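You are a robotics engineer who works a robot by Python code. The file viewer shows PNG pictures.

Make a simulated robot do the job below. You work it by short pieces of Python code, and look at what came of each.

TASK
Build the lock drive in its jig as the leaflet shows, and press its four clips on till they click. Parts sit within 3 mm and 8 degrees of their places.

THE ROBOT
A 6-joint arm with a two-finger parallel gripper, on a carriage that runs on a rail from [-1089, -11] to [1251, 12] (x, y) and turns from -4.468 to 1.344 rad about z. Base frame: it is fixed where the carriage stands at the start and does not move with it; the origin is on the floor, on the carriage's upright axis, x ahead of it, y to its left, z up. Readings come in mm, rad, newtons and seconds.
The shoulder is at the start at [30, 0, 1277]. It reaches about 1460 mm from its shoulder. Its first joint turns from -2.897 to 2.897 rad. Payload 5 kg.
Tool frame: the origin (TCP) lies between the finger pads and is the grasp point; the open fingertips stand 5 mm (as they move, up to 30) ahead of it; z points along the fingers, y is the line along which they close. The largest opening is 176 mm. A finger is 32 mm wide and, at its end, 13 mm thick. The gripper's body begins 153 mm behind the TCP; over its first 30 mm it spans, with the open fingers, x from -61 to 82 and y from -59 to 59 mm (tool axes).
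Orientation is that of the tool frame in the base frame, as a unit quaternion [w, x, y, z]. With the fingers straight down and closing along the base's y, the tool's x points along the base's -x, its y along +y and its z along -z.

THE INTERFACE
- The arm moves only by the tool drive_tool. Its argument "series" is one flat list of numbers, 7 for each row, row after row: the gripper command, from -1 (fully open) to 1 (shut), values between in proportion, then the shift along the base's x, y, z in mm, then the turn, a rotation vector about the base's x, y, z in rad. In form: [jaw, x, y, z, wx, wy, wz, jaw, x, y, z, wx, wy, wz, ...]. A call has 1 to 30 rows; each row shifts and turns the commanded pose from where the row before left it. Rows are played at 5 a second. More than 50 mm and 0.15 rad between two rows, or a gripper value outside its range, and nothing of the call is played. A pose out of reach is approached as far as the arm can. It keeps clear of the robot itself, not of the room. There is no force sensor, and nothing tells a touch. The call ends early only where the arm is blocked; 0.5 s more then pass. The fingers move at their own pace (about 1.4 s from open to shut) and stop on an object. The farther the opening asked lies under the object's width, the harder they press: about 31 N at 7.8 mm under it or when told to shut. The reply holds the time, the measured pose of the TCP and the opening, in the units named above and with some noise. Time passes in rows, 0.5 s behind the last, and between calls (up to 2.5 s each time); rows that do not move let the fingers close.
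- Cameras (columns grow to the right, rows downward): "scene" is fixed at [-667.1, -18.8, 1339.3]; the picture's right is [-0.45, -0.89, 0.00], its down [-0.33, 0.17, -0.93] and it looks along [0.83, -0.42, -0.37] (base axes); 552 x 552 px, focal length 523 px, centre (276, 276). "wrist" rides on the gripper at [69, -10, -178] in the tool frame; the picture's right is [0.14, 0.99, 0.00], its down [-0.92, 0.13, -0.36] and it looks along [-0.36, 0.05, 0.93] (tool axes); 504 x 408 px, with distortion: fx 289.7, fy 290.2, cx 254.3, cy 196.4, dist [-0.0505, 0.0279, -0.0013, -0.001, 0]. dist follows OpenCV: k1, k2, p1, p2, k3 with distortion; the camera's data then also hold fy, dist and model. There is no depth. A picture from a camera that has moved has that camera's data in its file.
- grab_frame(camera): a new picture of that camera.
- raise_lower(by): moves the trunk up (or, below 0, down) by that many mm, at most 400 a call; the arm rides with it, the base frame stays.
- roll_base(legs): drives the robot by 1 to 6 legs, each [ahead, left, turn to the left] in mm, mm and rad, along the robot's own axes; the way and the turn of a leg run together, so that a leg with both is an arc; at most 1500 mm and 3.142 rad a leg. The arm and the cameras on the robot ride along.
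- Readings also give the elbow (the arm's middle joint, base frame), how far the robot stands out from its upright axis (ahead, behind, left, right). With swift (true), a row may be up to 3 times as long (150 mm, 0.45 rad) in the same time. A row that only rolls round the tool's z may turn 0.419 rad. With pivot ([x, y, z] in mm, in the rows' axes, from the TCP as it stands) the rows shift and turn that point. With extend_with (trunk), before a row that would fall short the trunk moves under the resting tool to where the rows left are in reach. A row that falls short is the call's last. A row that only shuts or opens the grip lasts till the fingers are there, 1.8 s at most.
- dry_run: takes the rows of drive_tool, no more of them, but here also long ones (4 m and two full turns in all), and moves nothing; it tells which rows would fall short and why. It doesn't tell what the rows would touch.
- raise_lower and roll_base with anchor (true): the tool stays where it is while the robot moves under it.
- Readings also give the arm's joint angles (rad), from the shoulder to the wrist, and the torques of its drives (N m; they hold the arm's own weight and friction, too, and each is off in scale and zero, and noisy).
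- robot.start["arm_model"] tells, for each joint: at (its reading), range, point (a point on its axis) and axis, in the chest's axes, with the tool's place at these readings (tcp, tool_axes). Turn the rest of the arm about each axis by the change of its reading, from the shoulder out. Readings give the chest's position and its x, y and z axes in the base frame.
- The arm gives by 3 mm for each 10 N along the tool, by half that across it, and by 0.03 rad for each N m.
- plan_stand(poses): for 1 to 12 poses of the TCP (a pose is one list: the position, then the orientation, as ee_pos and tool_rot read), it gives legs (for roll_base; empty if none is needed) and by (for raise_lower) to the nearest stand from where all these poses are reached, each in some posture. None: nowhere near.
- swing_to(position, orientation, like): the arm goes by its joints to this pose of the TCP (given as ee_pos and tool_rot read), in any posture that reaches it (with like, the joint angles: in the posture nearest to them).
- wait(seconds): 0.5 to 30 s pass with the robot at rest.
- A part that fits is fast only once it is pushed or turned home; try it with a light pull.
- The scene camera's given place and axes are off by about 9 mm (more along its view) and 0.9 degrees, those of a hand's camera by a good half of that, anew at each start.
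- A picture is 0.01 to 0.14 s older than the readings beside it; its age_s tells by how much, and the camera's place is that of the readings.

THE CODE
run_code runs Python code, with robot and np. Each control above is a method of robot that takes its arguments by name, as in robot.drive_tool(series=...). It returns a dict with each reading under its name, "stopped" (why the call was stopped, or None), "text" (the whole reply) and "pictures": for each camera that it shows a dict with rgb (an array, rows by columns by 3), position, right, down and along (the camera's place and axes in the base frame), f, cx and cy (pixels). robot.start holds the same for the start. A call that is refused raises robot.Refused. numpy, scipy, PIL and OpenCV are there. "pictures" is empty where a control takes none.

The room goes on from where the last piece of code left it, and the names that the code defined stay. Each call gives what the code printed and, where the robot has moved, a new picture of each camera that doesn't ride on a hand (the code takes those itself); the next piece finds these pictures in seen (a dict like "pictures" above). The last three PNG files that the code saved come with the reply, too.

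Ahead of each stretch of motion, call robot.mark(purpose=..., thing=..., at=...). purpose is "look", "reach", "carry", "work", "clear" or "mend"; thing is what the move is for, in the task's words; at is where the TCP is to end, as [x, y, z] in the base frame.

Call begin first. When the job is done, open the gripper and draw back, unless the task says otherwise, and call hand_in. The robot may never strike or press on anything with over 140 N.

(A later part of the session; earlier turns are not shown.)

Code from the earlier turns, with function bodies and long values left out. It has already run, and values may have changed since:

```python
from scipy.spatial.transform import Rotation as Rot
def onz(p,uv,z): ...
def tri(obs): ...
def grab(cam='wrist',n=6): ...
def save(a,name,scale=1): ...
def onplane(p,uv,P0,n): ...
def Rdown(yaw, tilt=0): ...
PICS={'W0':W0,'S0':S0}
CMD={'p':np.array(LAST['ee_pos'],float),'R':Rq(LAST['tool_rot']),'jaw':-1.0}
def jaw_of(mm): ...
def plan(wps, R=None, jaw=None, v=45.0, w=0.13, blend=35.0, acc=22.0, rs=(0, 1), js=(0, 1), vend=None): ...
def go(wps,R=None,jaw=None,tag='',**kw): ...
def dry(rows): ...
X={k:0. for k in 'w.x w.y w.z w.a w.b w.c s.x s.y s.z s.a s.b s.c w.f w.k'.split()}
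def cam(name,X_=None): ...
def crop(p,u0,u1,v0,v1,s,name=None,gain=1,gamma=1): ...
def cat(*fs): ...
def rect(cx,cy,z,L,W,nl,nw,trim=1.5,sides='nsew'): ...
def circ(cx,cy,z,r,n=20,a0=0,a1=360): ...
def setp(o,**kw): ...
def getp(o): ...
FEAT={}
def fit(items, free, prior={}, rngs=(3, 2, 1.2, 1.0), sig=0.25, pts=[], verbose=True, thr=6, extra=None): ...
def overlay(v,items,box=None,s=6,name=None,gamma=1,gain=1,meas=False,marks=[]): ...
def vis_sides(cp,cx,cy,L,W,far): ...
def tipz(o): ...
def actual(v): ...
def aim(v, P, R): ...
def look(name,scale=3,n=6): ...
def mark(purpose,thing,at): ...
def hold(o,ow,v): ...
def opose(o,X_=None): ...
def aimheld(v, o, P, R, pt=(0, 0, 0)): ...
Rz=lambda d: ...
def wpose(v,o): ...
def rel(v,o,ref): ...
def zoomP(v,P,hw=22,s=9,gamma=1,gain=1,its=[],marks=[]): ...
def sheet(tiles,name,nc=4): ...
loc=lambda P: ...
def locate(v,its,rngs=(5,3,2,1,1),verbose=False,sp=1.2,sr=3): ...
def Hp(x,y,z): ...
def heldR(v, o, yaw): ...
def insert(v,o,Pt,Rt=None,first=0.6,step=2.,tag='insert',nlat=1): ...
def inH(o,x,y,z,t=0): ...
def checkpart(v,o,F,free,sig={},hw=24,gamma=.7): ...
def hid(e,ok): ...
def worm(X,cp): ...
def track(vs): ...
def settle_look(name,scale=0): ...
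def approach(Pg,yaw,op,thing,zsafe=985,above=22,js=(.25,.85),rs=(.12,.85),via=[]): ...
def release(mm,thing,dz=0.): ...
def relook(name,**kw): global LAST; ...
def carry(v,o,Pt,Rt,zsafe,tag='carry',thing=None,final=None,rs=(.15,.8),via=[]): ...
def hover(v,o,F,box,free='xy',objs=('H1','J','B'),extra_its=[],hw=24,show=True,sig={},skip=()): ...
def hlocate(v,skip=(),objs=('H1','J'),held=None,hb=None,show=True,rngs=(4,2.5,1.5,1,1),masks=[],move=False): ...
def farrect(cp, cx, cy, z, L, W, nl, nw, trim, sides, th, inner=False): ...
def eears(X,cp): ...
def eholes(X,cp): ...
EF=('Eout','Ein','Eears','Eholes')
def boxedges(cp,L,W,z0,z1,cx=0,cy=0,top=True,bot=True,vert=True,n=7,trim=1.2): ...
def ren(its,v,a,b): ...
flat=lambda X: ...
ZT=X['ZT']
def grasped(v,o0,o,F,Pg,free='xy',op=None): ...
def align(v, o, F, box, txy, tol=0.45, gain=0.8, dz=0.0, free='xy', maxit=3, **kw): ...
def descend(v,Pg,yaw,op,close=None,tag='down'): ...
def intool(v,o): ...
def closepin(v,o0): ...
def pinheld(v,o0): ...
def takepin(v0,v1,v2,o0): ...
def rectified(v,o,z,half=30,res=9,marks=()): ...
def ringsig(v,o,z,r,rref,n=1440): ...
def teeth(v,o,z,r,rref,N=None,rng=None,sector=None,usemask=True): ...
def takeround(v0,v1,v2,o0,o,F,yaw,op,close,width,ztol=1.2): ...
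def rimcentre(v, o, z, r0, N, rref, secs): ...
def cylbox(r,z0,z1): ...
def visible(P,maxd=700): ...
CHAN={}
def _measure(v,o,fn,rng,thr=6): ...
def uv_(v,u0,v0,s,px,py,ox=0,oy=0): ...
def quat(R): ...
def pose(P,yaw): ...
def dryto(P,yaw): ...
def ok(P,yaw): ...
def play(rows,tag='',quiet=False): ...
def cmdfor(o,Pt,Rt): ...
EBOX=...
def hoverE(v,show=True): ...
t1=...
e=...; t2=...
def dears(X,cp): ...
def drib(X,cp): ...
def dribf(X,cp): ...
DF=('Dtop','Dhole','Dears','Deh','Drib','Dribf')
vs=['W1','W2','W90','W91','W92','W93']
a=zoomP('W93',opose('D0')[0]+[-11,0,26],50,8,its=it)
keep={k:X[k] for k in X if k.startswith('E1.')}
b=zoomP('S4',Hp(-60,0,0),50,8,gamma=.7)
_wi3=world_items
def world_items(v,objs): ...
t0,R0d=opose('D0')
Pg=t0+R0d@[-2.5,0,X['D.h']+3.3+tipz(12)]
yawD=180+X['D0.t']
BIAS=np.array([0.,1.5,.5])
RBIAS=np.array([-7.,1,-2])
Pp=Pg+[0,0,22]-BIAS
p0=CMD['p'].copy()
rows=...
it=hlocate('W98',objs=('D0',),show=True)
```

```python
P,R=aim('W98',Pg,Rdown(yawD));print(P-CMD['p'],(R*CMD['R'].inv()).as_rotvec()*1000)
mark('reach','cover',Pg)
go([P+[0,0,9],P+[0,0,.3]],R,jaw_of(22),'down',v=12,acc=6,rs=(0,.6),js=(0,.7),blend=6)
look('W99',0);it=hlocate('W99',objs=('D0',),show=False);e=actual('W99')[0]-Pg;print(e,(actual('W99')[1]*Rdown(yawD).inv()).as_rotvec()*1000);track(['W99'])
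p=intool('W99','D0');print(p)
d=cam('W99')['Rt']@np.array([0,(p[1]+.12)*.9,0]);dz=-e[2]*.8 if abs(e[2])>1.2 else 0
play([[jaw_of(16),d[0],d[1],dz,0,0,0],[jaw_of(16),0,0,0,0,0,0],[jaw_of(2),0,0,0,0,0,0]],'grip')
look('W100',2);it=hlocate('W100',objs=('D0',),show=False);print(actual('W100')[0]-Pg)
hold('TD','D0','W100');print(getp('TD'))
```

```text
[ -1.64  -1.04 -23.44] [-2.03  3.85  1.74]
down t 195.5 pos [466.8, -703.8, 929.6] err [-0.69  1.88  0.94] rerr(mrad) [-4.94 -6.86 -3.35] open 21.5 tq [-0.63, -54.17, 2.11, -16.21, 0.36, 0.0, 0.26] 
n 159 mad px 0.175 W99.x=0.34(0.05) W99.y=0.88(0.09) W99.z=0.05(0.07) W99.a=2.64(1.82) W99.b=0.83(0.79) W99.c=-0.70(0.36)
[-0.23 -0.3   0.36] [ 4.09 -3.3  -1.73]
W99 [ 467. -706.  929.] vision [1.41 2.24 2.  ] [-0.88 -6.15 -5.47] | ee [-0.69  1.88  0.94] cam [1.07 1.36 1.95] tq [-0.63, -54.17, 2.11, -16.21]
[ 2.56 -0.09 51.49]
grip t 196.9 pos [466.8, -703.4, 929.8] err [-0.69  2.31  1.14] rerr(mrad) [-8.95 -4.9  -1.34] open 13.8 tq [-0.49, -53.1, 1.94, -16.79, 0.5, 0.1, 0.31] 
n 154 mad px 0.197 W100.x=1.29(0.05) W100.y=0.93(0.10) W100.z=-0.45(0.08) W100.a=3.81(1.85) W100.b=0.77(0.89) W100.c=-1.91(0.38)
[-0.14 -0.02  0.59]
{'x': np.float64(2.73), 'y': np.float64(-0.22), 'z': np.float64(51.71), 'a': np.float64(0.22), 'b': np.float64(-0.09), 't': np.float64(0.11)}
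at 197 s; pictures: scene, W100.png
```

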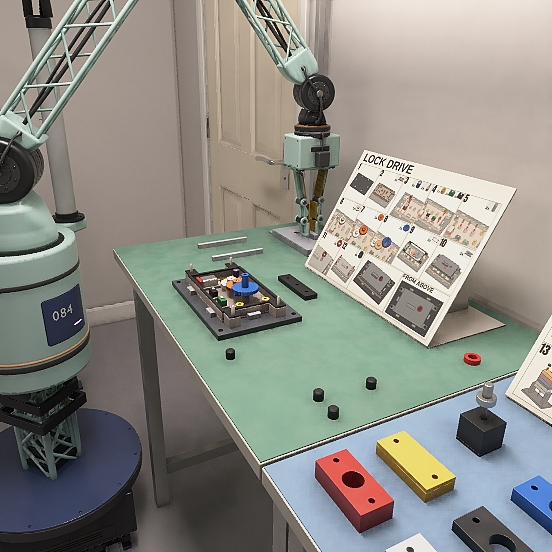

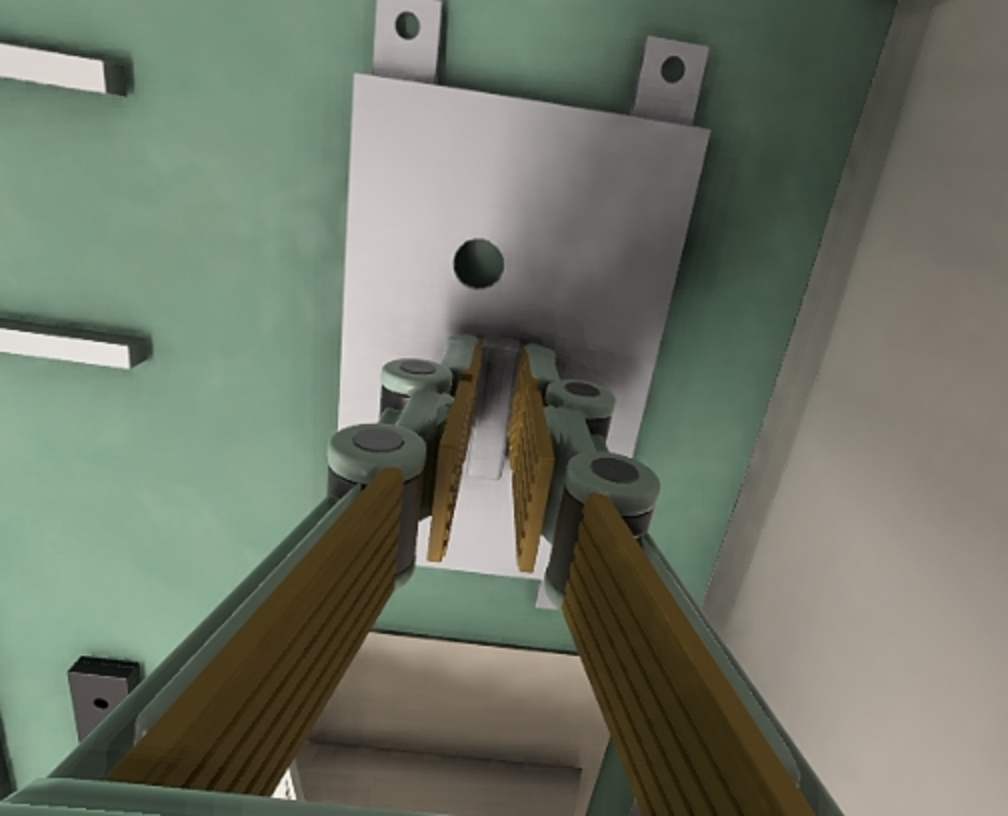

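```python
print(onz(cam('W98'),[355/2,602/2],ZT+2),onz(cam('W98'),[598/2,629/2],ZT+2),onz(cam('W90'),[567/2,568/2],ZT+2))
print('wall foot',onz(cam('W98'),[780/2,300/2],ZT),onz(cam('W98'),[720/2,500/2],ZT))
BIAS=np.array([1.,1.,.3]);RBIAS=np.array([-5.,-2,-2])
P,R=cmdfor('TD',Hp(0,0,33),Rz(X['H1.t']+180));p0=CMD['p'].copy()
rv=(R*CMD['R'].inv()).as_rotvec()
if rv[2]<0: rv=rv/np.linalg.norm(rv)*(np.linalg.norm(rv)-2*np.pi)
print(rv,P)
rows=plan([p0+[0,0,45],[474,-610,992],[415,-515,1020],[P[0],P[1],1020],P],rv,None,blend=30,v=45,w=.148,acc=25,rs=(.13,.94))
print(len(rows),np.abs(rows[:,6]).max());dry(rows[:30])
def sweep(rows,o,pts):
    t,Ro=opose(o);p=CMD['p'].copy();R=CMD['R'];out=[]
    for w in rows:
        p=p+w[1:4];R=Rot.from_rotvec(w[4:7])*R;out.append(p+BIAS+R.apply(t+np.array(pts,float)@Ro.T))
    return np.array(out)
S=sweep(rows,'TD',[[a*122,b*57,0] for a in(-1,1) for b in(-1,1)]+[[a*95,b*60,0] for a in(-1,1) for b in(-1,1)])
for w,s in zip(np.cumsum(rows[:,1:],0),S):
    dl=np.hypot(np.maximum(s[:,0]-325,0),np.maximum(s[:,1]-(-608-(s[:,2]-880)*.569),0)).min()
    print((w[:3]+p0).round(),round(np.degrees(w[5])),'zb %.0f leaflet %.0f ymin %.0f'%(s[:,2].min(),dl,s[:,1].min()))
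```

```text
[ 317.84 -646.85  881.67] [ 320.27 -780.89  881.67] [ 318.53 -608.39  881.67]
wall foot [ 511.92 -823.1   879.67] [ 409.02 -825.3   879.67]
[ 0.01 -0.02  3.14] [ 216.83 -377.54  995.54]
28 0.14640180510678286
every row is in reach
[ 467. -706.  935.] 0 zb 883 leaflet 23 ymin -766
[ 468. -705.  952.] 0 zb 900 leaflet 23 ymin -766
[ 468. -698.  969.] 0 zb 917 leaflet 24 ymin -758
[ 469. -681.  978.] 0 zb 926 leaflet 27 ymin -742
[ 470. -663.  982.] 7 zb 930 leaflet 26 ymin -734
[ 472. -644.  986.] 15 zb 934 leaflet 25 ymin -730
[ 472. -625.  989.] 23 zb 937 leaflet 25 ymin -725
[ 468. -607.  994.] 32 zb 941 leaflet 25 ymin -718
[ 461. -590.  998.] 40 zb 946 leaflet 24 ymin -710
[ 451. -574. 1003.] 49 zb 950 leaflet 23 ymin -700
[ 442. -558. 1007.] 57 zb 955 leaflet 24 ymin -688
[ 432. -542. 1012.] 65 zb 960 leaflet 28 ymin -673
[ 421. -527. 1016.] 74 zb 964 leaflet 32 ymin -655
[ 408. -513. 1019.] 82 zb 966 leaflet 37 ymin -637
[ 394. -500. 1020.] 90 zb 967 leaflet 41 ymin -620
[ 378. -489. 1020.] 99 zb 968 leaflet 46 ymin -615
[ 362. -478. 1020.] 107 zb 968 leaflet 54 ymin -608
[ 347. -468. 1020.] 116 zb 968 leaflet 65 ymin -598
[ 331. -457. 1020.] 124 zb 968 leaflet 78 ymin -586
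[ 315. -446. 1020.] 132 zb 968 leaflet 93 ymin -570
[ 299. -435. 1020.] 141 zb 968 leaflet 111 ymin -552
[ 284. -424. 1020.] 149 zb 968 leaflet 131 ymin -531
[ 268. -413. 1020.] 158 zb 968 leaflet 154 ymin -508
[ 252. -402. 1020.] 166 zb 968 leaflet 178 ymin -483
[ 236. -391. 1020.] 174 zb 968 leaflet 201 ymin -457
[ 221. -380. 1017.] 180 zb 965 leaflet 216 ymin -441
[ 217. -378. 1002.] 180 zb 950 leaflet 210 ymin -438
[ 217. -378.  996.] 180 zb 944 leaflet 207 ymin -438
at 197 s; pictures: scene
```

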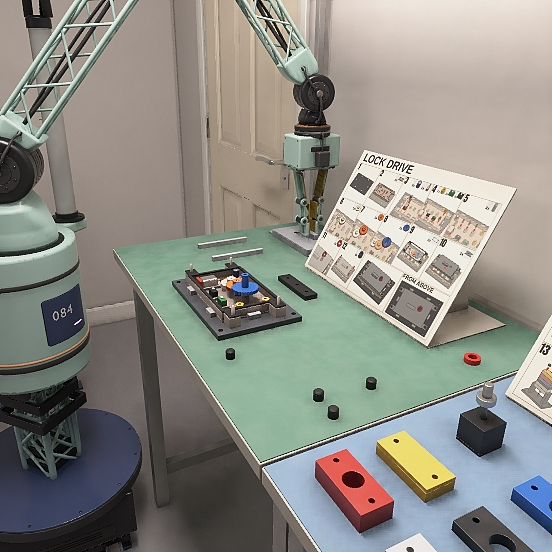

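```python
mark('carry','cover',P-[0,0,29])
play(rows,'carry');robot.wait(seconds=.5)
DBOX=[(-95,95,-60,60,0,19)]+[(min(a*95,a*122),max(a*95,a*122),min(b*35,b*57),max(b*35,b*57),0,6) for a in(-1,1) for b in(-1,1)]
def hoverD(v,show=True,objs=('J','B','L1')):
    look(v,0)
    it=[(v,'TD',f) for f in DF[:4]];pr={'TD.'+k:(X['TD.'+k],s) for k,s in zip('xyzabt',(.3,.3,.3,.2,.5,.15))}
    fit(it,list(pr),pr,rngs=(2,1,1))
    it2=hlocate(v,held='TD',hb=DBOX,objs=objs,show=False,masks=[('E1',EBOX)]);print('in housing',*rel(v,'TD','H1'));track([v])
    if show: overlay(v,it+it2+[(v,'H1','Hptop')],box=(0,504,0,408),s=3,name='o1.png')
hoverD('W101')
```

```text
carry t 203.0 pos [215.5, -375.6, 995.1] err [-1.33  1.94 -0.44] rerr(mrad) [ 9.19 -0.27 -3.75] open 13.8 tq [-0.61, -38.58, 2.02, -16.16, 0.39, -0.02, 0.21] 
n 153 mad px 0.253 TD.x=2.70(0.03) TD.y=-0.24(0.03) TD.z=51.87(0.08) TD.a=0.25(0.11) TD.b=-0.12(0.06) TD.t=0.14(0.02)
n 82 mad px 0.161 W101.x=0.16(0.20) W101.y=0.07(0.25) W101.z=0.53(0.30) W101.a=1.46(2.02) W101.b=-2.53(1.59) W101.c=1.18(0.51)
in housing [-3.21  1.31 33.86] [ -0.11  -1.21 179.86]
W101 [ 217. -378.  996.] vision [-2.34  1.54  1.32] [ 9.06 -3.38 -4.79] | ee [-1.33  1.94 -0.44] cam [-2.49  1.47  0.79] tq [-0.61, -38.58, 2.02, -16.16]
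at 203 s; pictures: scene, o1.png
```

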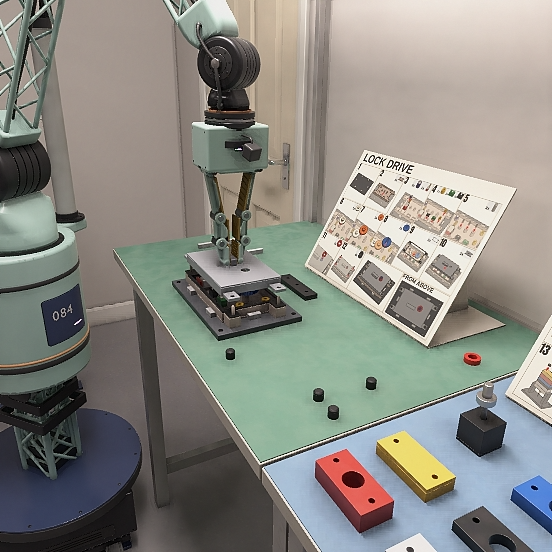

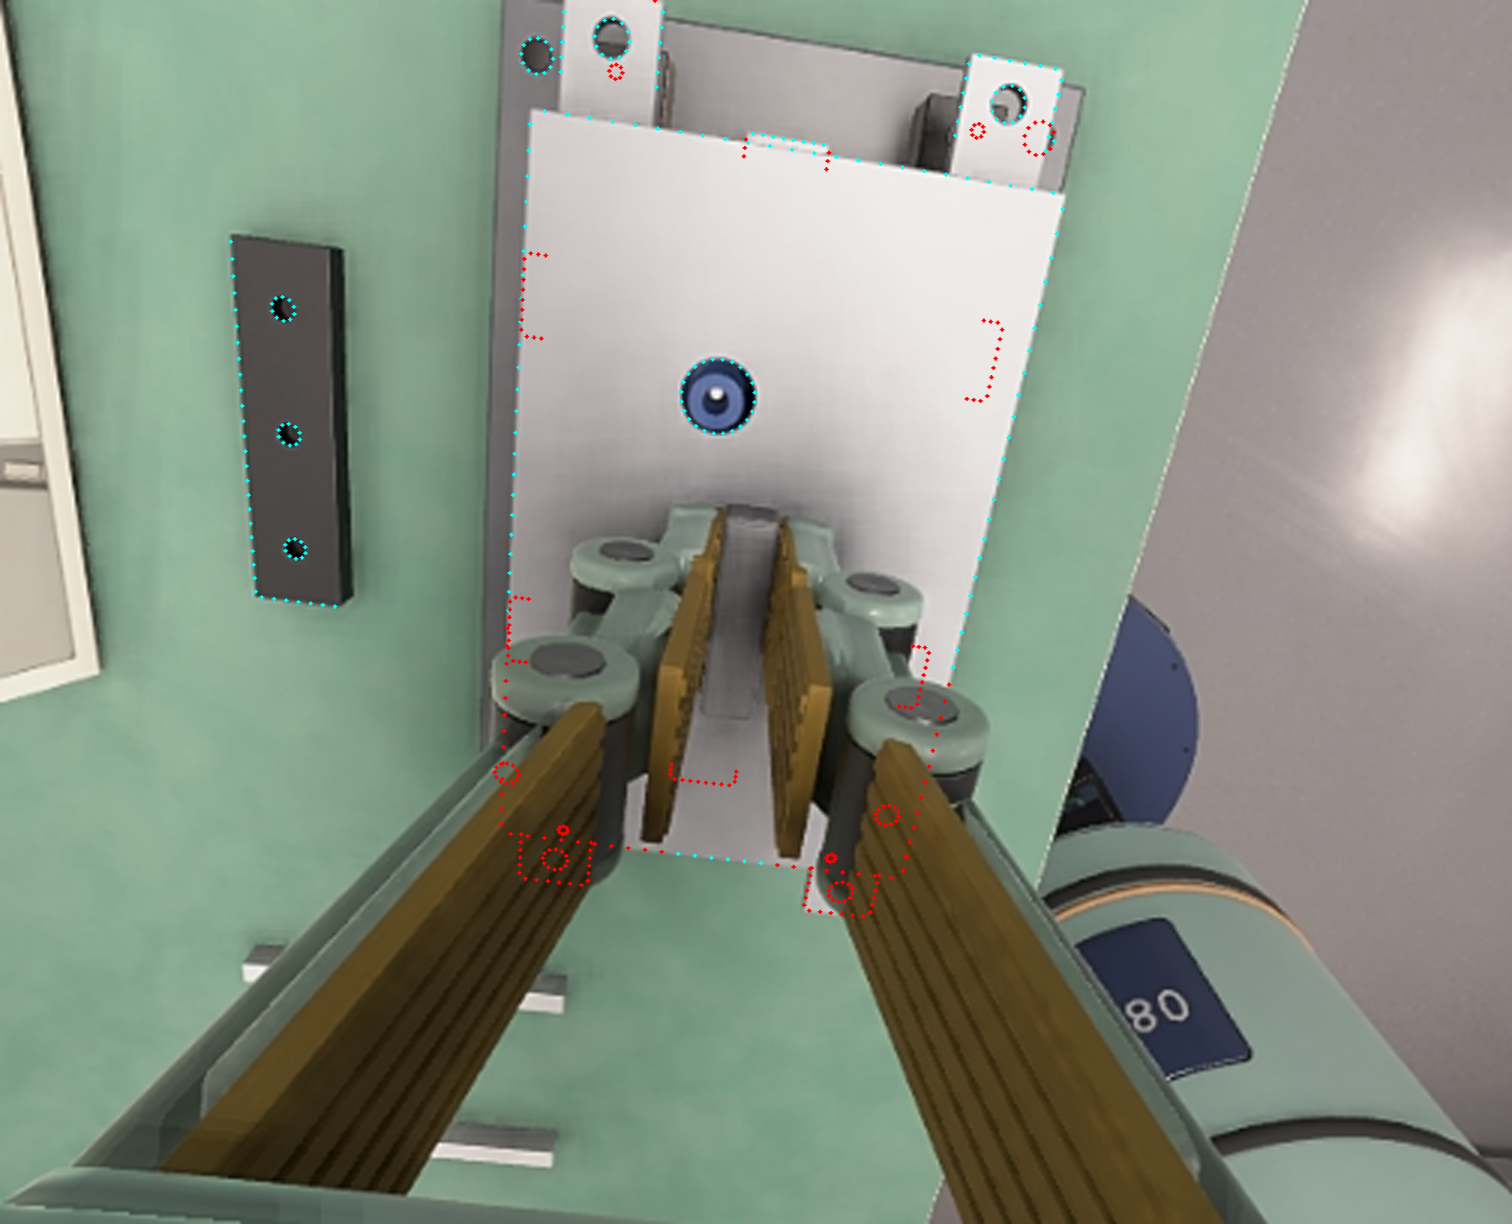

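```python
def relD(v,o='TD'):
    t,R=wpose(v,o);t0,R0_=opose('H1');return R0_.T@(t-t0),np.degrees(Rot.from_matrix(R0_.T@R@Rz(180).as_matrix()).as_rotvec())
def locD(v,extra=()):
    it2=hlocate(v,held='TD',hb=DBOX,objs=('J','B','L1'),show=False,masks=[('E1',EBOX)])
    it2=it2+[(v,'GB1','Uhole')]+list(extra);locate(v,it2,(1.5,1,1),verbose=True);print('in housing',*relD(v));track([v]);return it2
def hoverD(v,show=True,extra=()):
    look(v,0)
    it=[(v,'TD',f) for f in DF[:4]];pr={'TD.'+k:(X['TD.'+k],s) for k,s in zip('xyzabt',(.3,.3,.3,.2,.5,.15))}
    fit(it,list(pr),pr,rngs=(1.5,1,1));it2=locD(v,[(v,)+e for e in extra])
    if show: overlay(v,it+it2+[(v,'H1','Hptop')],box=(0,504,0,408),s=3,name='o1.png')
locD('W101')
Rt=Rz(X['H1.t']+180)
P,R=aimheld('W101','TD',Hp(-.2,0.1,30),Rt);print(P-CMD['p'],(R*CMD['R'].inv()).as_rotvec()*1000)
go([P],R,None,'align',v=3,acc=2,w=.008)
hoverD('W102')
```

```text
n 82 mad px 0.161 W101.x=0.16(0.20) W101.y=0.07(0.25) W101.z=0.53(0.30) W101.a=1.46(2.02) W101.b=-2.53(1.59) W101.c=1.18(0.51)
n 93 mad px 0.163 W101.x=0.63(0.12) W101.y=-0.07(0.11) W101.z=0.80(0.24) W101.a=2.90(1.13) W101.b=0.55(1.04) W101.c=0.39(0.45)
in housing [-2.9   1.24 34.14] [ 0.86  0.11 -0.18]
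W101 [ 217. -378.  996.] vision [-1.86  1.4   1.59] [10.49 -0.3  -5.59] | ee [-1.33  1.94 -0.44] cam [-2.49  1.47  0.79] tq [-0.61, -38.58, 2.02, -16.16]
[ 2.61 -0.32 -4.13] [-14.94  -2.06   3.13]
align t 204.3 pos [217.4, -377.8, 990.0] err [-2.04  0.07 -1.41] rerr(mrad) [4.13 1.66 3.12] open 13.8 tq [-1.29, -39.59, 1.94, -16.17, 0.1, 0.1, 0.52] 
n 153 mad px 0.248 TD.x=2.68(0.03) TD.y=-0.25(0.03) TD.z=51.90(0.09) TD.a=0.23(0.11) TD.b=-0.11(0.06) TD.t=0.14(0.02)
n 89 mad px 0.172 W102.x=0.63(0.17) W102.y=-0.38(0.23) W102.z=-0.07(0.23) W102.a=1.65(1.78) W102.b=0.34(1.48) W102.c=0.24(0.42)
n 101 mad px 0.181 W102.x=0.87(0.11) W102.y=-0.53(0.10) W102.z=0.03(0.18) W102.a=2.74(0.93) W102.b=1.85(1.00) W102.c=-0.13(0.38)
in housing [-0.79 -0.15 28.84] [-0.19  0.17  0.35]
W102 [ 219. -378.  991.] vision [-2.31  1.36  0.45] [6.84 2.82 0.52] | ee [-2.04  0.07 -1.41] cam [-3.18  1.89  0.41] tq [-1.29, -39.59, 1.94, -16.17]
at 204 s; pictures: scene, o1.png
```

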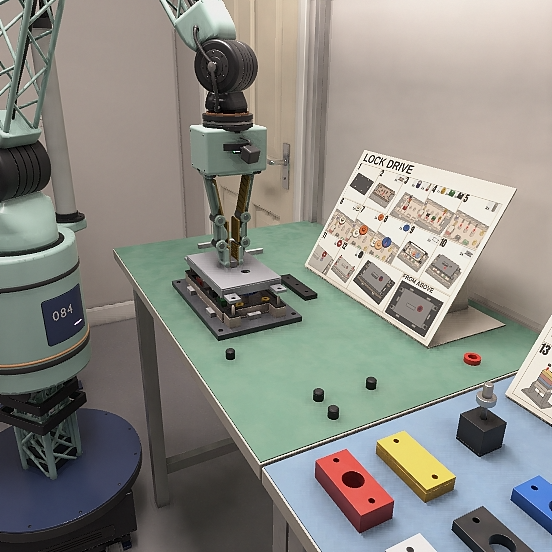

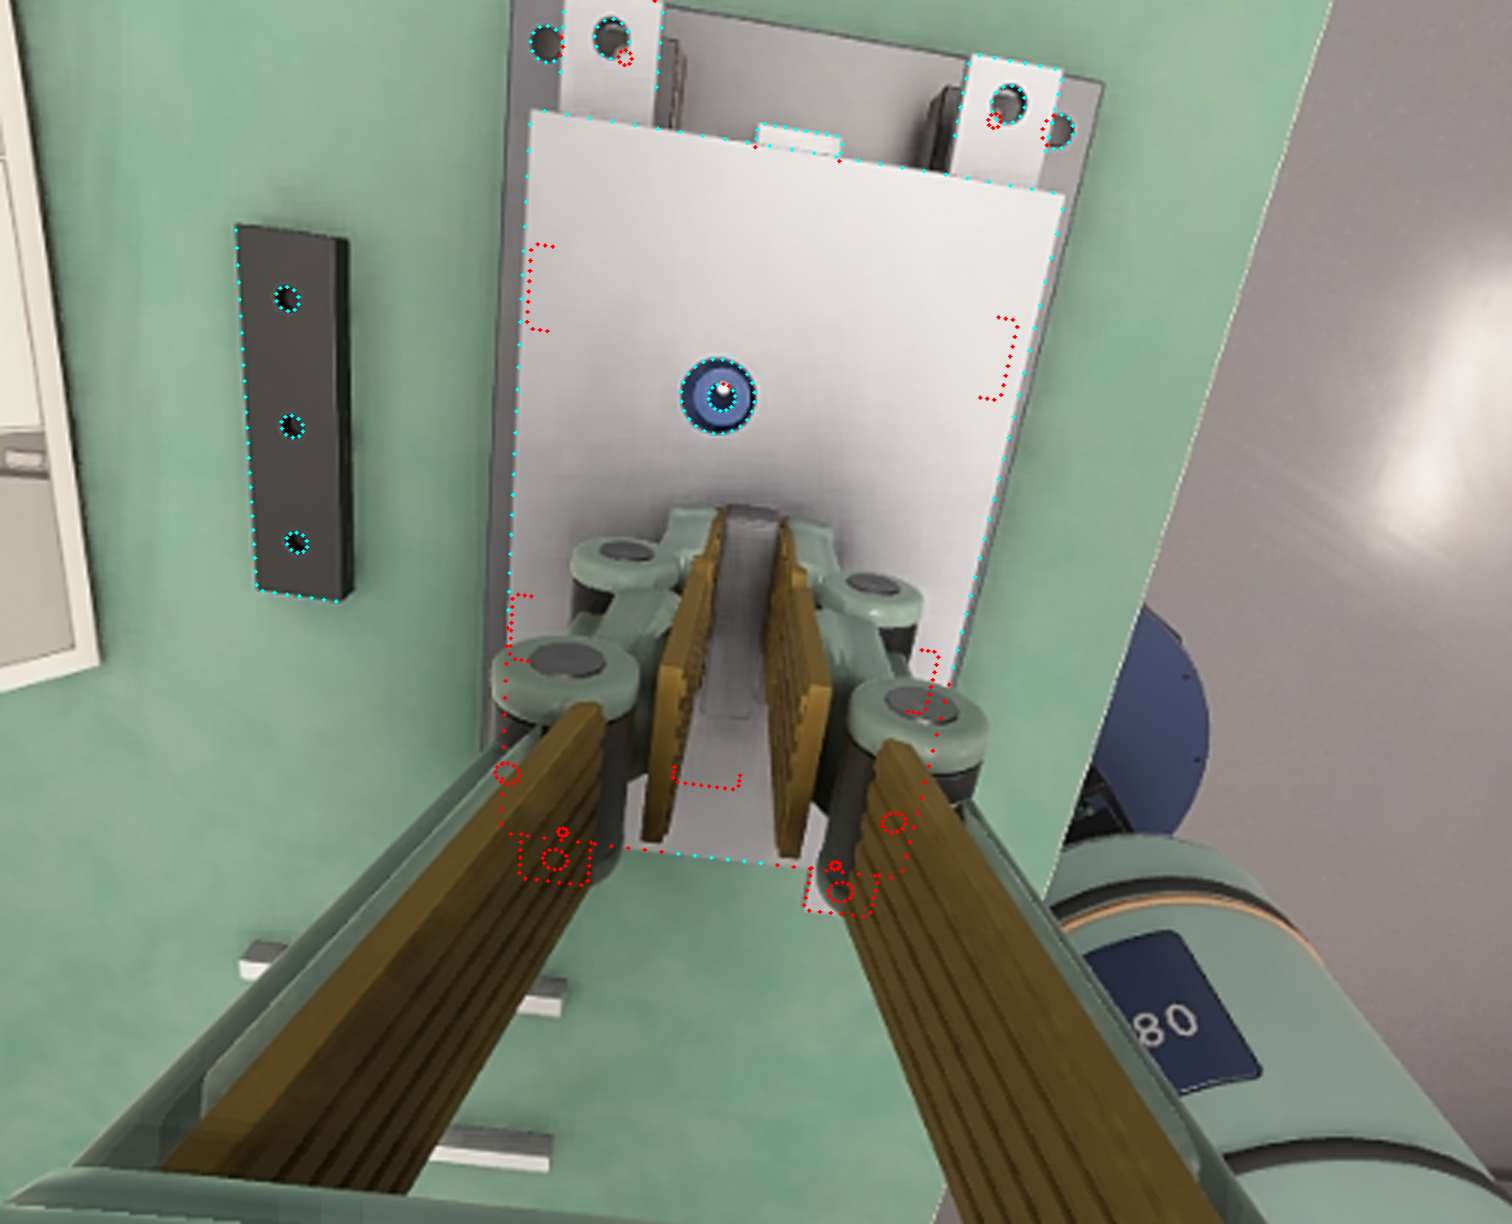

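```python
r=insert('W102','TD',Hp(-.1,0,22.5),Rz(X['H1.t']+180.1),step=2.4)
hoverD('W103')
```

```text
shift [ 0.53 -0.03 -6.33] turn [ 3.39 -2.96 -4.39]
insert t 205.5 pos [219.7, -377.2, 983.8] err [-0.27  0.7  -1.28] rerr(mrad) [ 6.79 -1.38 -2.46] open 13.8 tq [-0.8, -39.99, 1.89, -16.09, 0.25, 0.09, 0.3] 
n 153 mad px 0.252 TD.x=2.66(0.03) TD.y=-0.23(0.03) TD.z=51.86(0.09) TD.a=0.25(0.12) TD.b=-0.13(0.06) TD.t=0.15(0.02)
n 94 mad px 0.203 W103.x=-0.53(0.16) W103.y=-0.67(0.20) W103.z=1.02(0.23) W103.a=-0.41(1.68) W103.b=-1.03(1.44) W103.c=1.12(0.40)
n 107 mad px 0.192 W103.x=-0.25(0.10) W103.y=-0.75(0.09) W103.z=1.08(0.18) W103.a=0.16(0.93) W103.b=0.86(0.95) W103.c=0.69(0.36)
in housing [ 1.53 -0.51 22.97] [ 0.15 -0.08 -0.15]
W103 [ 220. -378.  985.] vision [-0.78  0.69  0.89] [ 9.84  0.95 -3.97] | ee [-0.27  0.7  -1.28] cam [-0.53  1.44 -0.19] tq [-0.8, -39.99, 1.89, -16.09]
at 205 s; pictures: scene, o1.png
```

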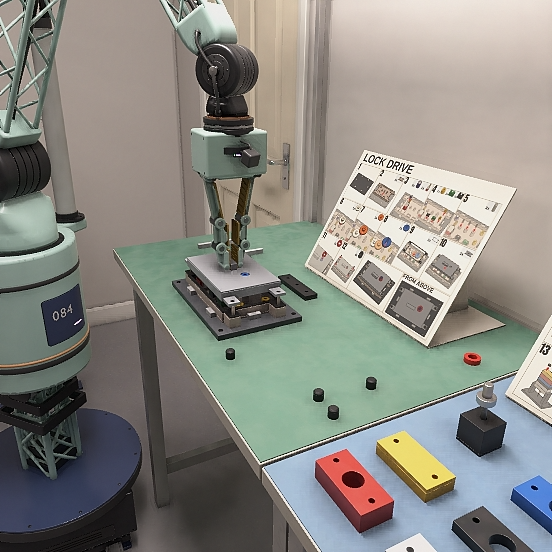

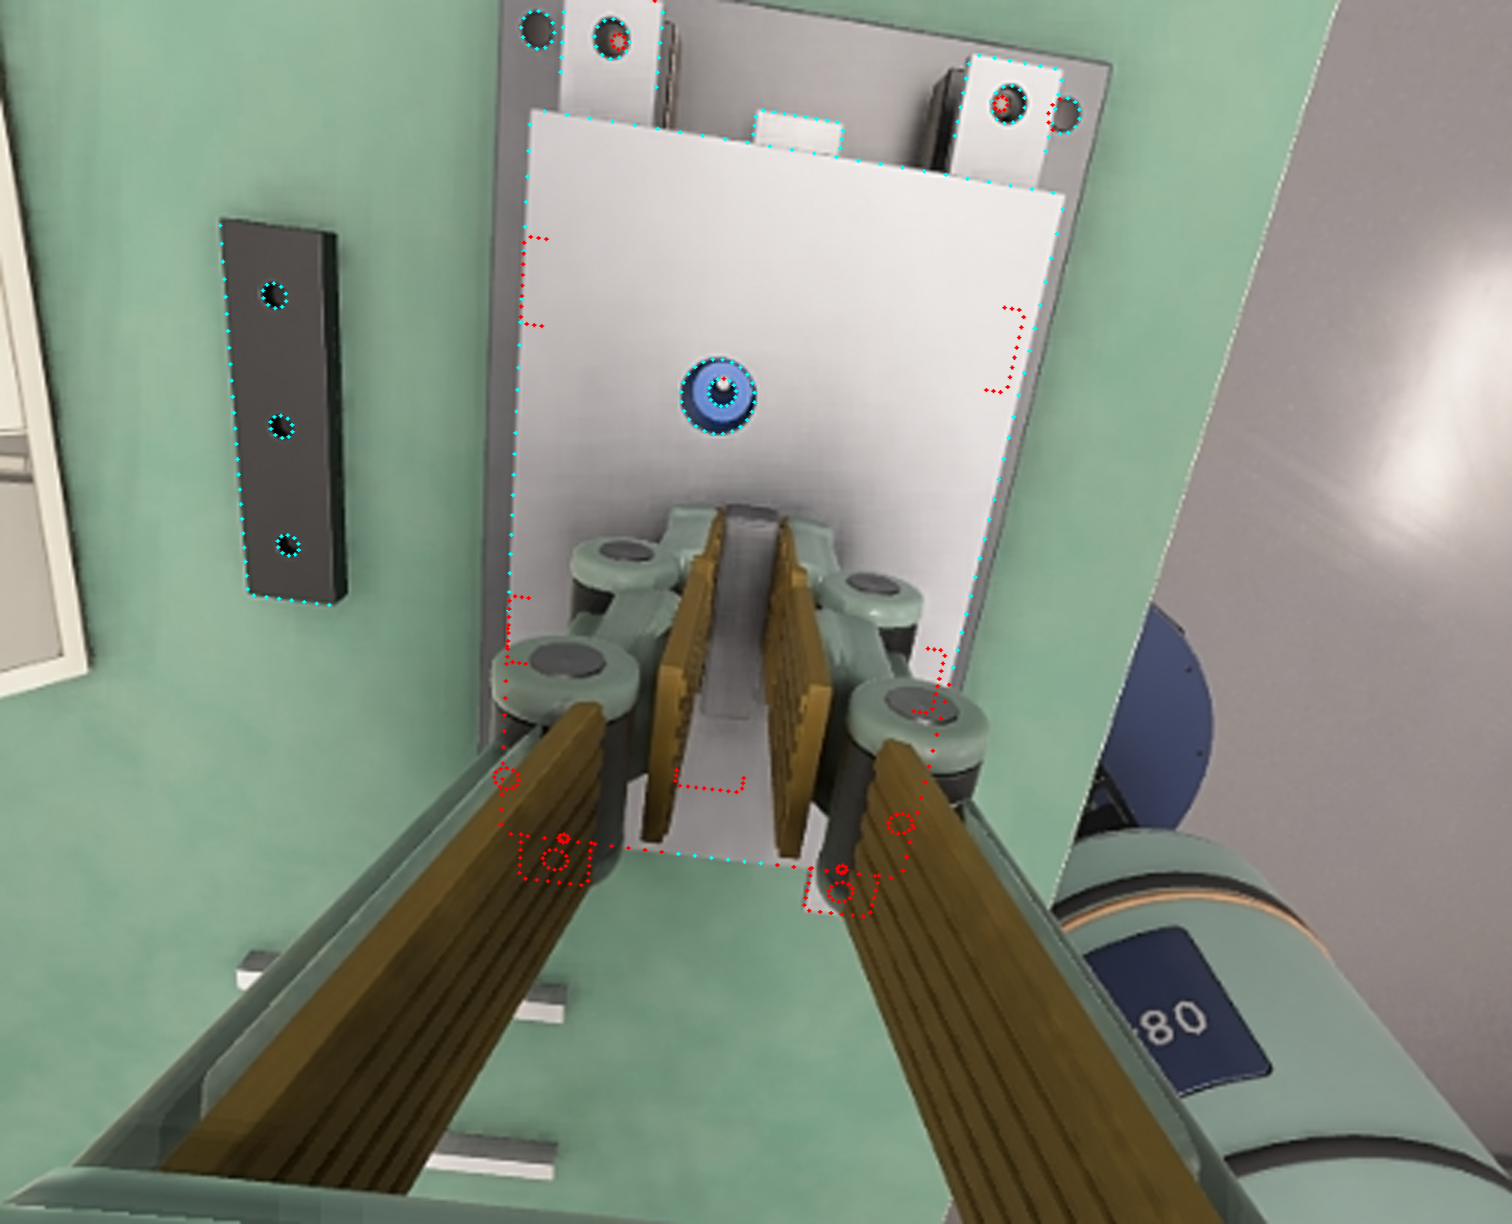

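```python
r=insert('W103','TD',Hp(.3,-.1,14),step=2.2,nlat=2,first=1.2)
hoverD('W104',False)
p,a=relD('W104')
if p[2]<15.6 and np.abs(a[:2]).max()<.5 and np.hypot(*p[:2])<1.5:
    r=insert('W104','TD',Hp(p[0]*.4,p[1]*.4,3.9),step=2.4)
    hoverD('W105')
```

```text
shift [-1.24  0.39 -8.97] turn [0. 0. 0.]
insert t 207.1 pos [217.2, -376.8, 977.1] err [-1.53  0.7   0.99] rerr(mrad) [ 6.8  -1.38 -4.46] open 13.8 tq [-0.44, -39.57, 1.93, -15.34, 0.48, 0.01, 0.24] 
n 150 mad px 0.258 TD.x=2.65(0.03) TD.y=-0.22(0.03) TD.z=51.84(0.08) TD.a=0.25(0.12) TD.b=-0.09(0.06) TD.t=0.15(0.02)
n 108 mad px 0.187 W104.x=0.68(0.14) W104.y=-0.89(0.12) W104.z=0.42(0.18) W104.a=2.34(1.16) W104.b=-0.37(1.33) W104.c=-0.03(0.36)
n 119 mad px 0.161 W104.x=0.92(0.09) W104.y=-0.88(0.07) W104.z=0.38(0.16) W104.a=2.16(0.81) W104.b=1.47(0.91) W104.c=-0.41(0.32)
in housing [ 0.27  0.32 14.29] [ 0.12 -0.1  -0.16]
W104 [ 219. -378.  976.] vision [-0.82  1.14  1.15] [ 9.11  1.22 -4.21] | ee [-1.53  0.7   0.99] cam [-1.74  2.02  0.77] tq [-0.44, -39.57, 1.93, -15.34]
shift [ -0.16  -0.2  -10.39] turn [-0. -0. -0.]
insert t 208.6 pos [218.2, -376.7, 965.8] err [-0.38  1.    0.08] rerr(mrad) [ 6.78  0.62 -2.46] open 13.8 tq [0.16, -38.87, 1.92, -15.2, 0.38, 0.02, 0.31] 
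n 136 mad px 0.255 TD.x=2.65(0.03) TD.y=-0.21(0.03) TD.z=51.83(0.07) TD.a=0.18(0.12) TD.b=-0.02(0.06) TD.t=0.16(0.02)
n 121 mad px 0.165 W105.x=0.51(0.11) W105.y=-0.45(0.10) W105.z=-0.07(0.13) W105.a=0.66(0.96) W105.b=1.25(1.18) W105.c=1.92(0.32)
n 133 mad px 0.160 W105.x=0.59(0.07) W105.y=-0.42(0.06) W105.z=-0.13(0.11) W105.a=0.26(0.66) W105.b=1.98(0.85) W105.c=1.79(0.30)
in housing [0.36 0.28 3.92] [ 0.21 -0.05 -0.1 ]
W105 [ 219. -378.  966.] vision [-0.45  1.26  1.15] [ 9.71  3.32 -3.27] | ee [-0.38  1.    0.08] cam [-1.05  1.68  1.28] tq [0.16, -38.87, 1.92, -15.2]
at 209 s; pictures: scene, o1.png
```

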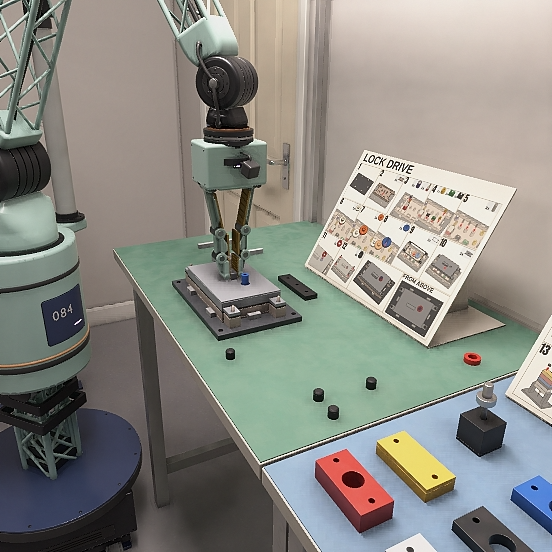

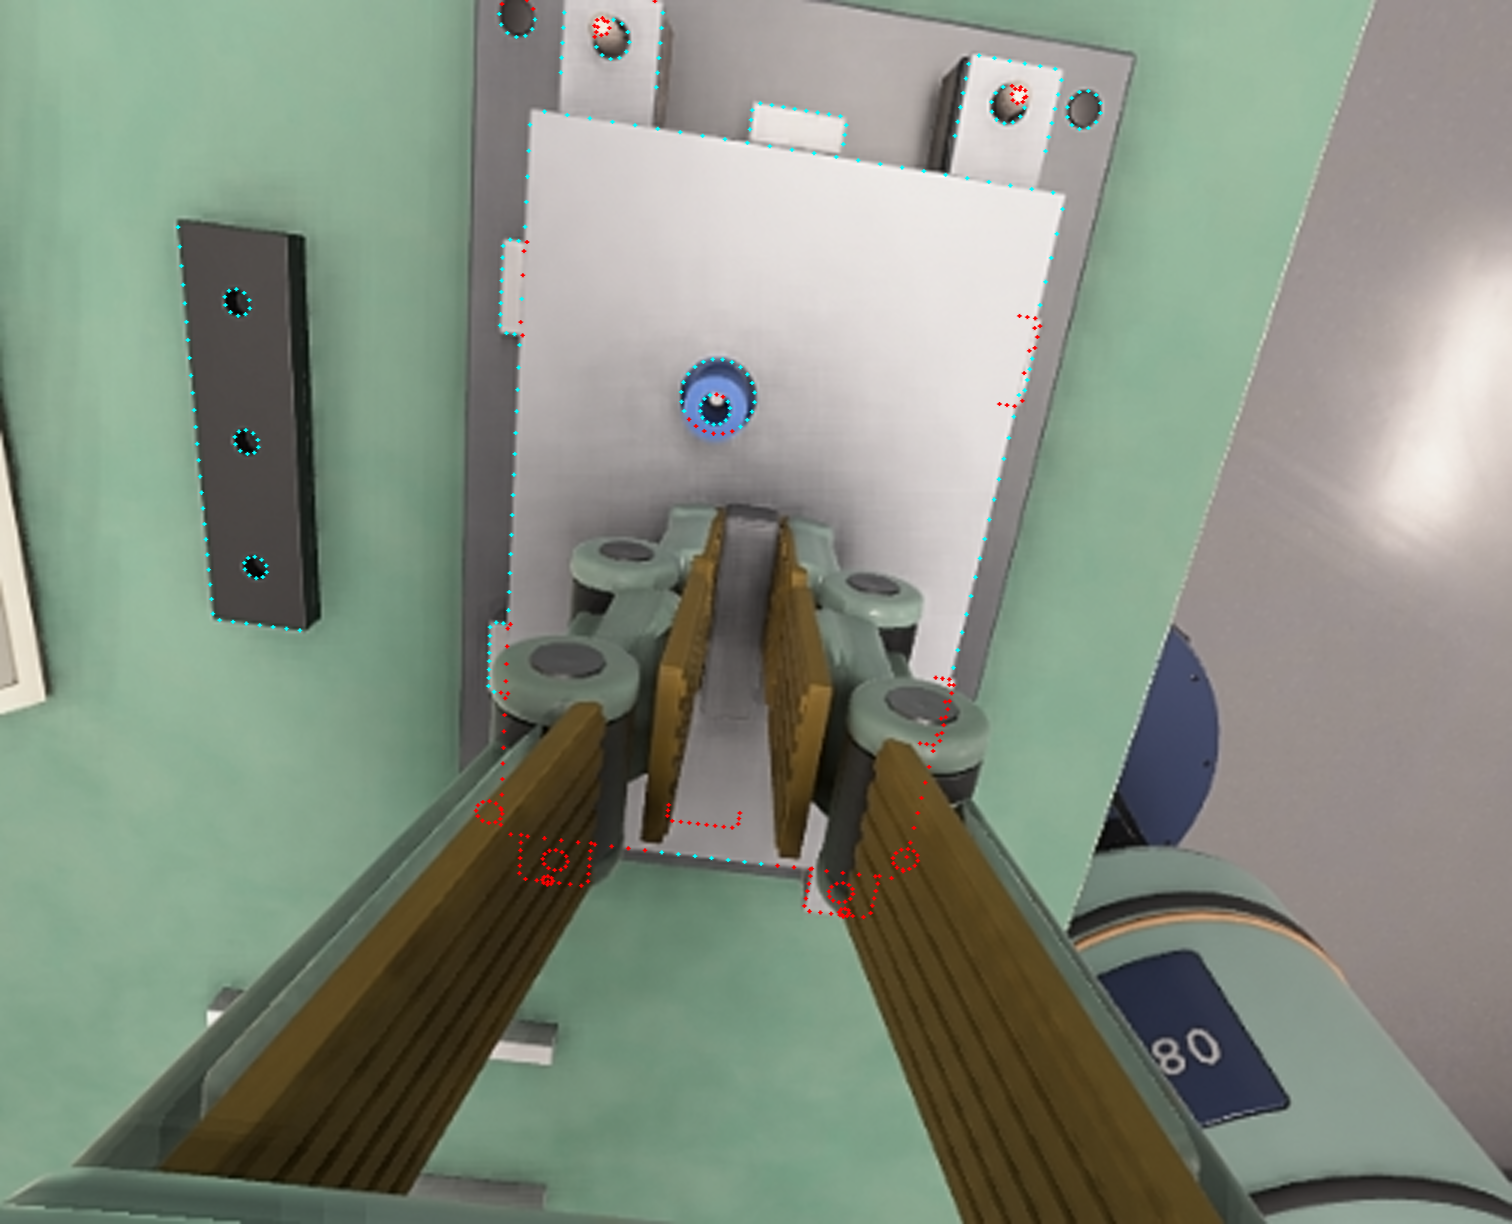

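```python
sheet([crop(PICS[v],0,504,0,408,2) for v in ['W15','W72','W3','W1']],'a.png',2)
```

```text
at 209 s; pictures: none, as the robot has not moved
```

View /tmp/a.png

```text
The path /tmp/a.png does not exist. Please provide a valid path.
```

```python
A=[np.clip(crop(PICS[v],0,504,0,408,2),0,255).astype(np.uint8) for v in ['W15','W72','W3','W1']]
sheet(A,'b.png',2)
```

```text
at 209 s; pictures: none, as the robot has not moved
```

```python
save(PICS['W15']['img'],'a.png',2);save(PICS['W3']['img'],'b.png',2);save(PICS['W1']['img'],'c.png',2)
```

```text
at 209 s; pictures: a.png, b.png, c.png
```

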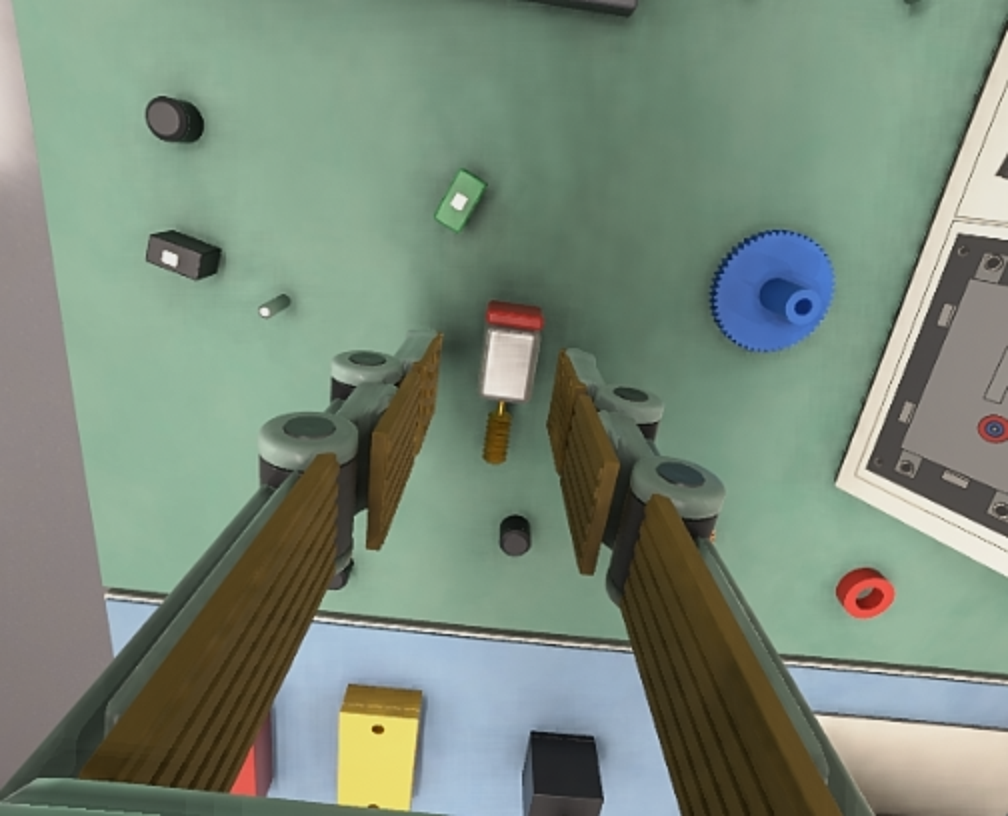

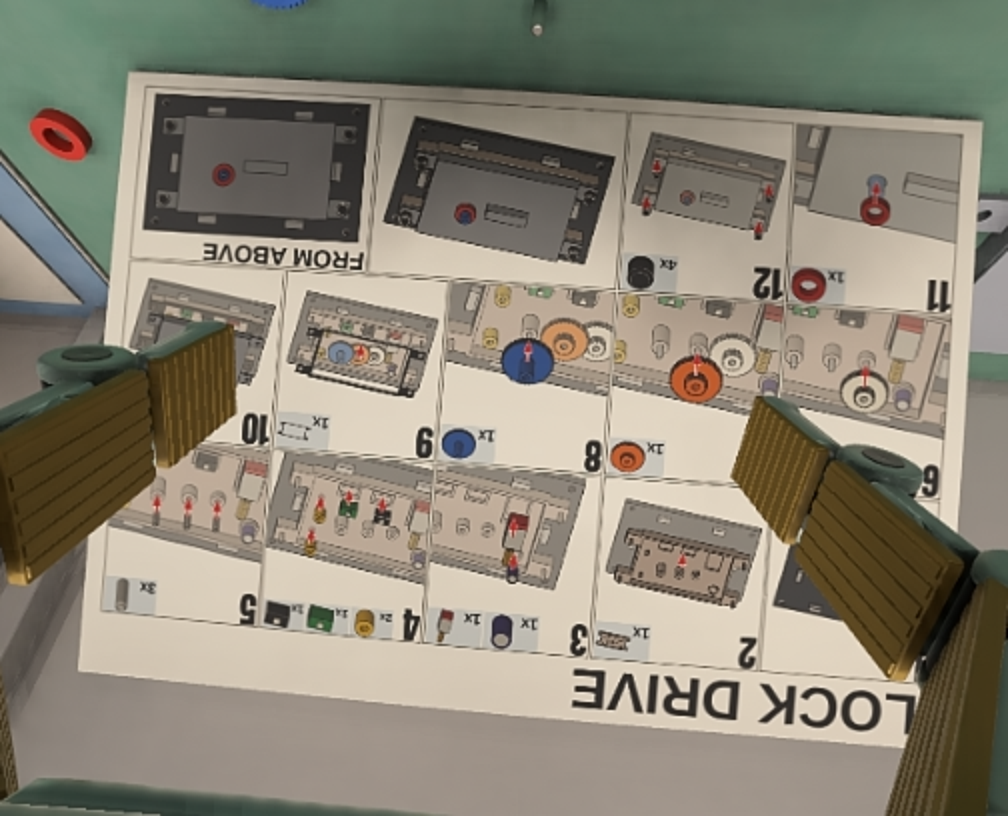

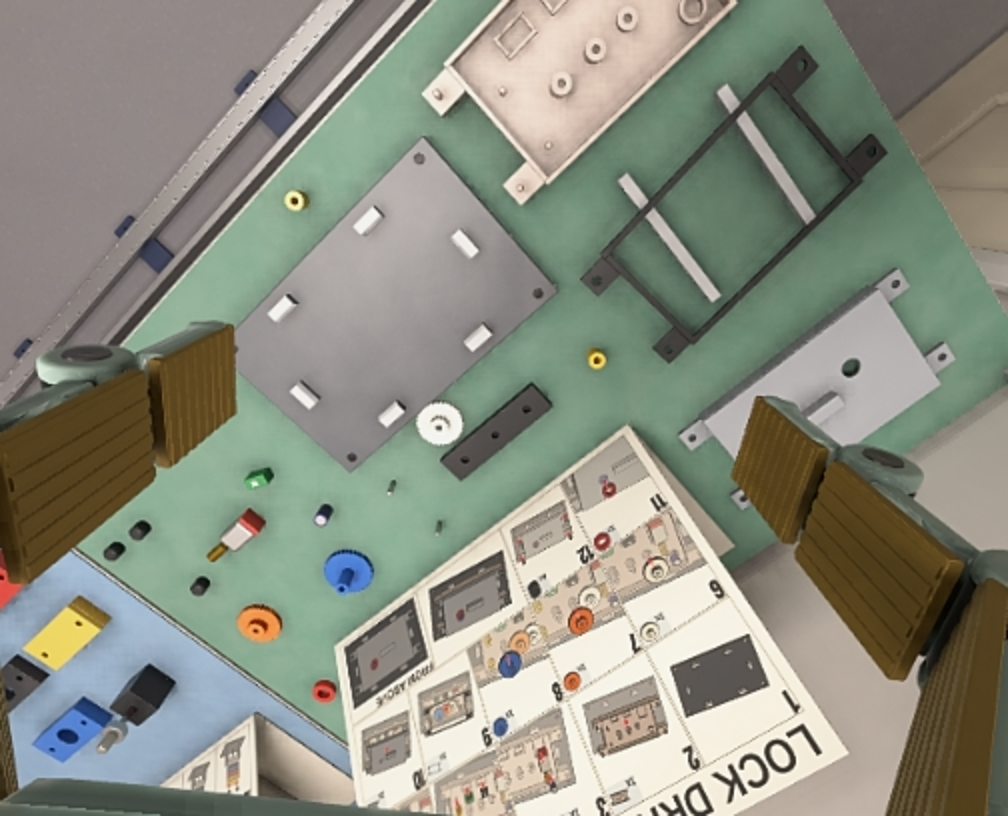

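```python
print('2nd foot',onz(cam('W72'),[224/2,497/2],ZT+2),onz(cam('W1'),[257/2,713/2],ZT+2),onz(cam('S0'),[505,392],ZT+2))
print('1st foot',onz(cam('W15'),[836/2,484/2],ZT+2),onz(cam('W3'),[130/2,72/2],ZT+2))
print('1st top',tri([(cam('W3'),[78/2,671/2]),(cam('S0'),[517,188])]))
print('1st top other',tri([(cam('W1'),[849/2,750/2]),(cam('S0'),[363,150])]))
print('table gap',onz(cam('W72'),[310/2,300/2],ZT))
for P,y in [([-163,-640,912],270),([-163,-640,990],270),([-163,-640,912],300)]: print(ok(P,y))
```

```text
2nd foot [-256.13 -617.24  881.67] [-257.43 -620.26  881.67] [-252.2  -623.47  881.67]
1st foot [-101.93 -609.24  881.67] [-102.16 -608.58  881.67]
1st top (array([-100.64, -758.15, 1144.75]), [array([-0.1,  0.4]), array([-0. ,  0.2])])
1st top other (array([ 321.44, -753.49, 1144.03]), [array([-0.3, -0.7]), array([ 0.2, -0.3])])
table gap [-218.62 -518.68  879.67]
True
True
True
at 209 s; pictures: scene
```

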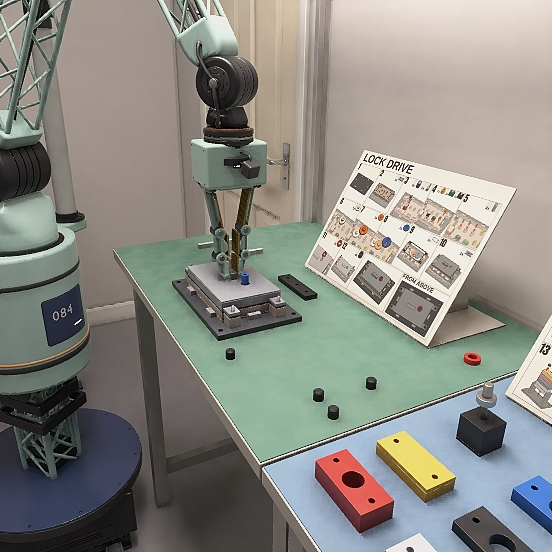

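```python
a=crop(PICS['S4'],480,552,280,430,8);save(a,'a.png')
```

```text
at 209 s; pictures: a.png
```

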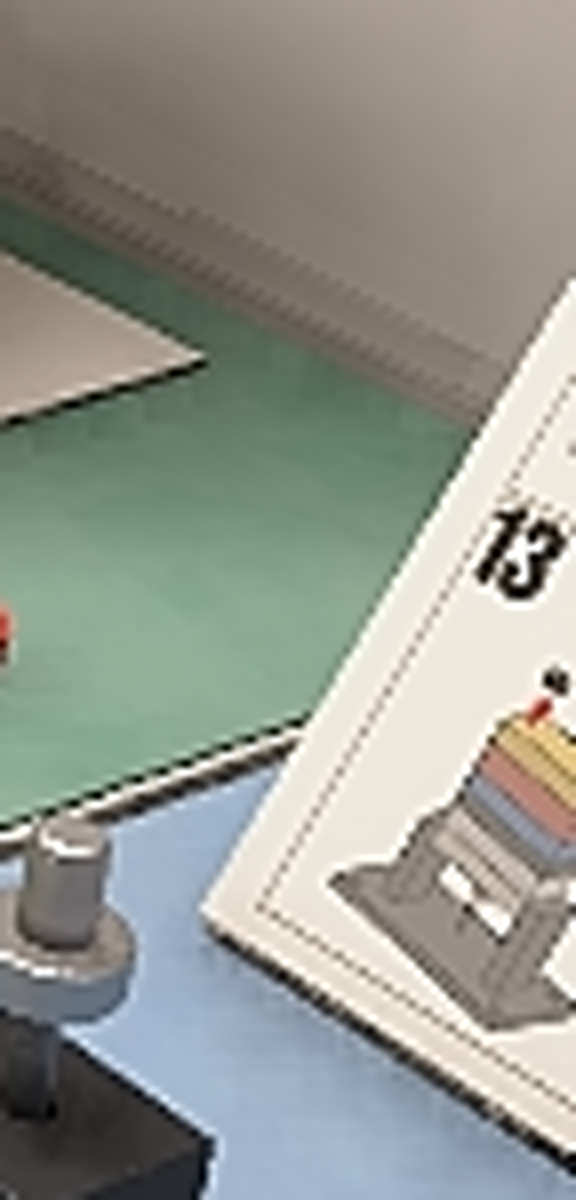

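```python
for p in [(200,912),(380,595),(572,285)]: print(onplane(cam('S4'),uv_('S4',480,280,8,*p),[-255,0,0],[1,0,0]))
for p in [(224,497),(226,680)]: print(onplane(cam('W72'),[p[0]/2,p[1]/2],[-256,0,0],[1,0,0]))
```

```text
[-255.   -619.24  881.99]
[-255.   -650.64  941.86]
[-255.   -685.23  997.92]
[-256.   -617.05  881.95]
[-256.   -724.72  889.02]
at 209 s; pictures: none, as the robot has not moved
```

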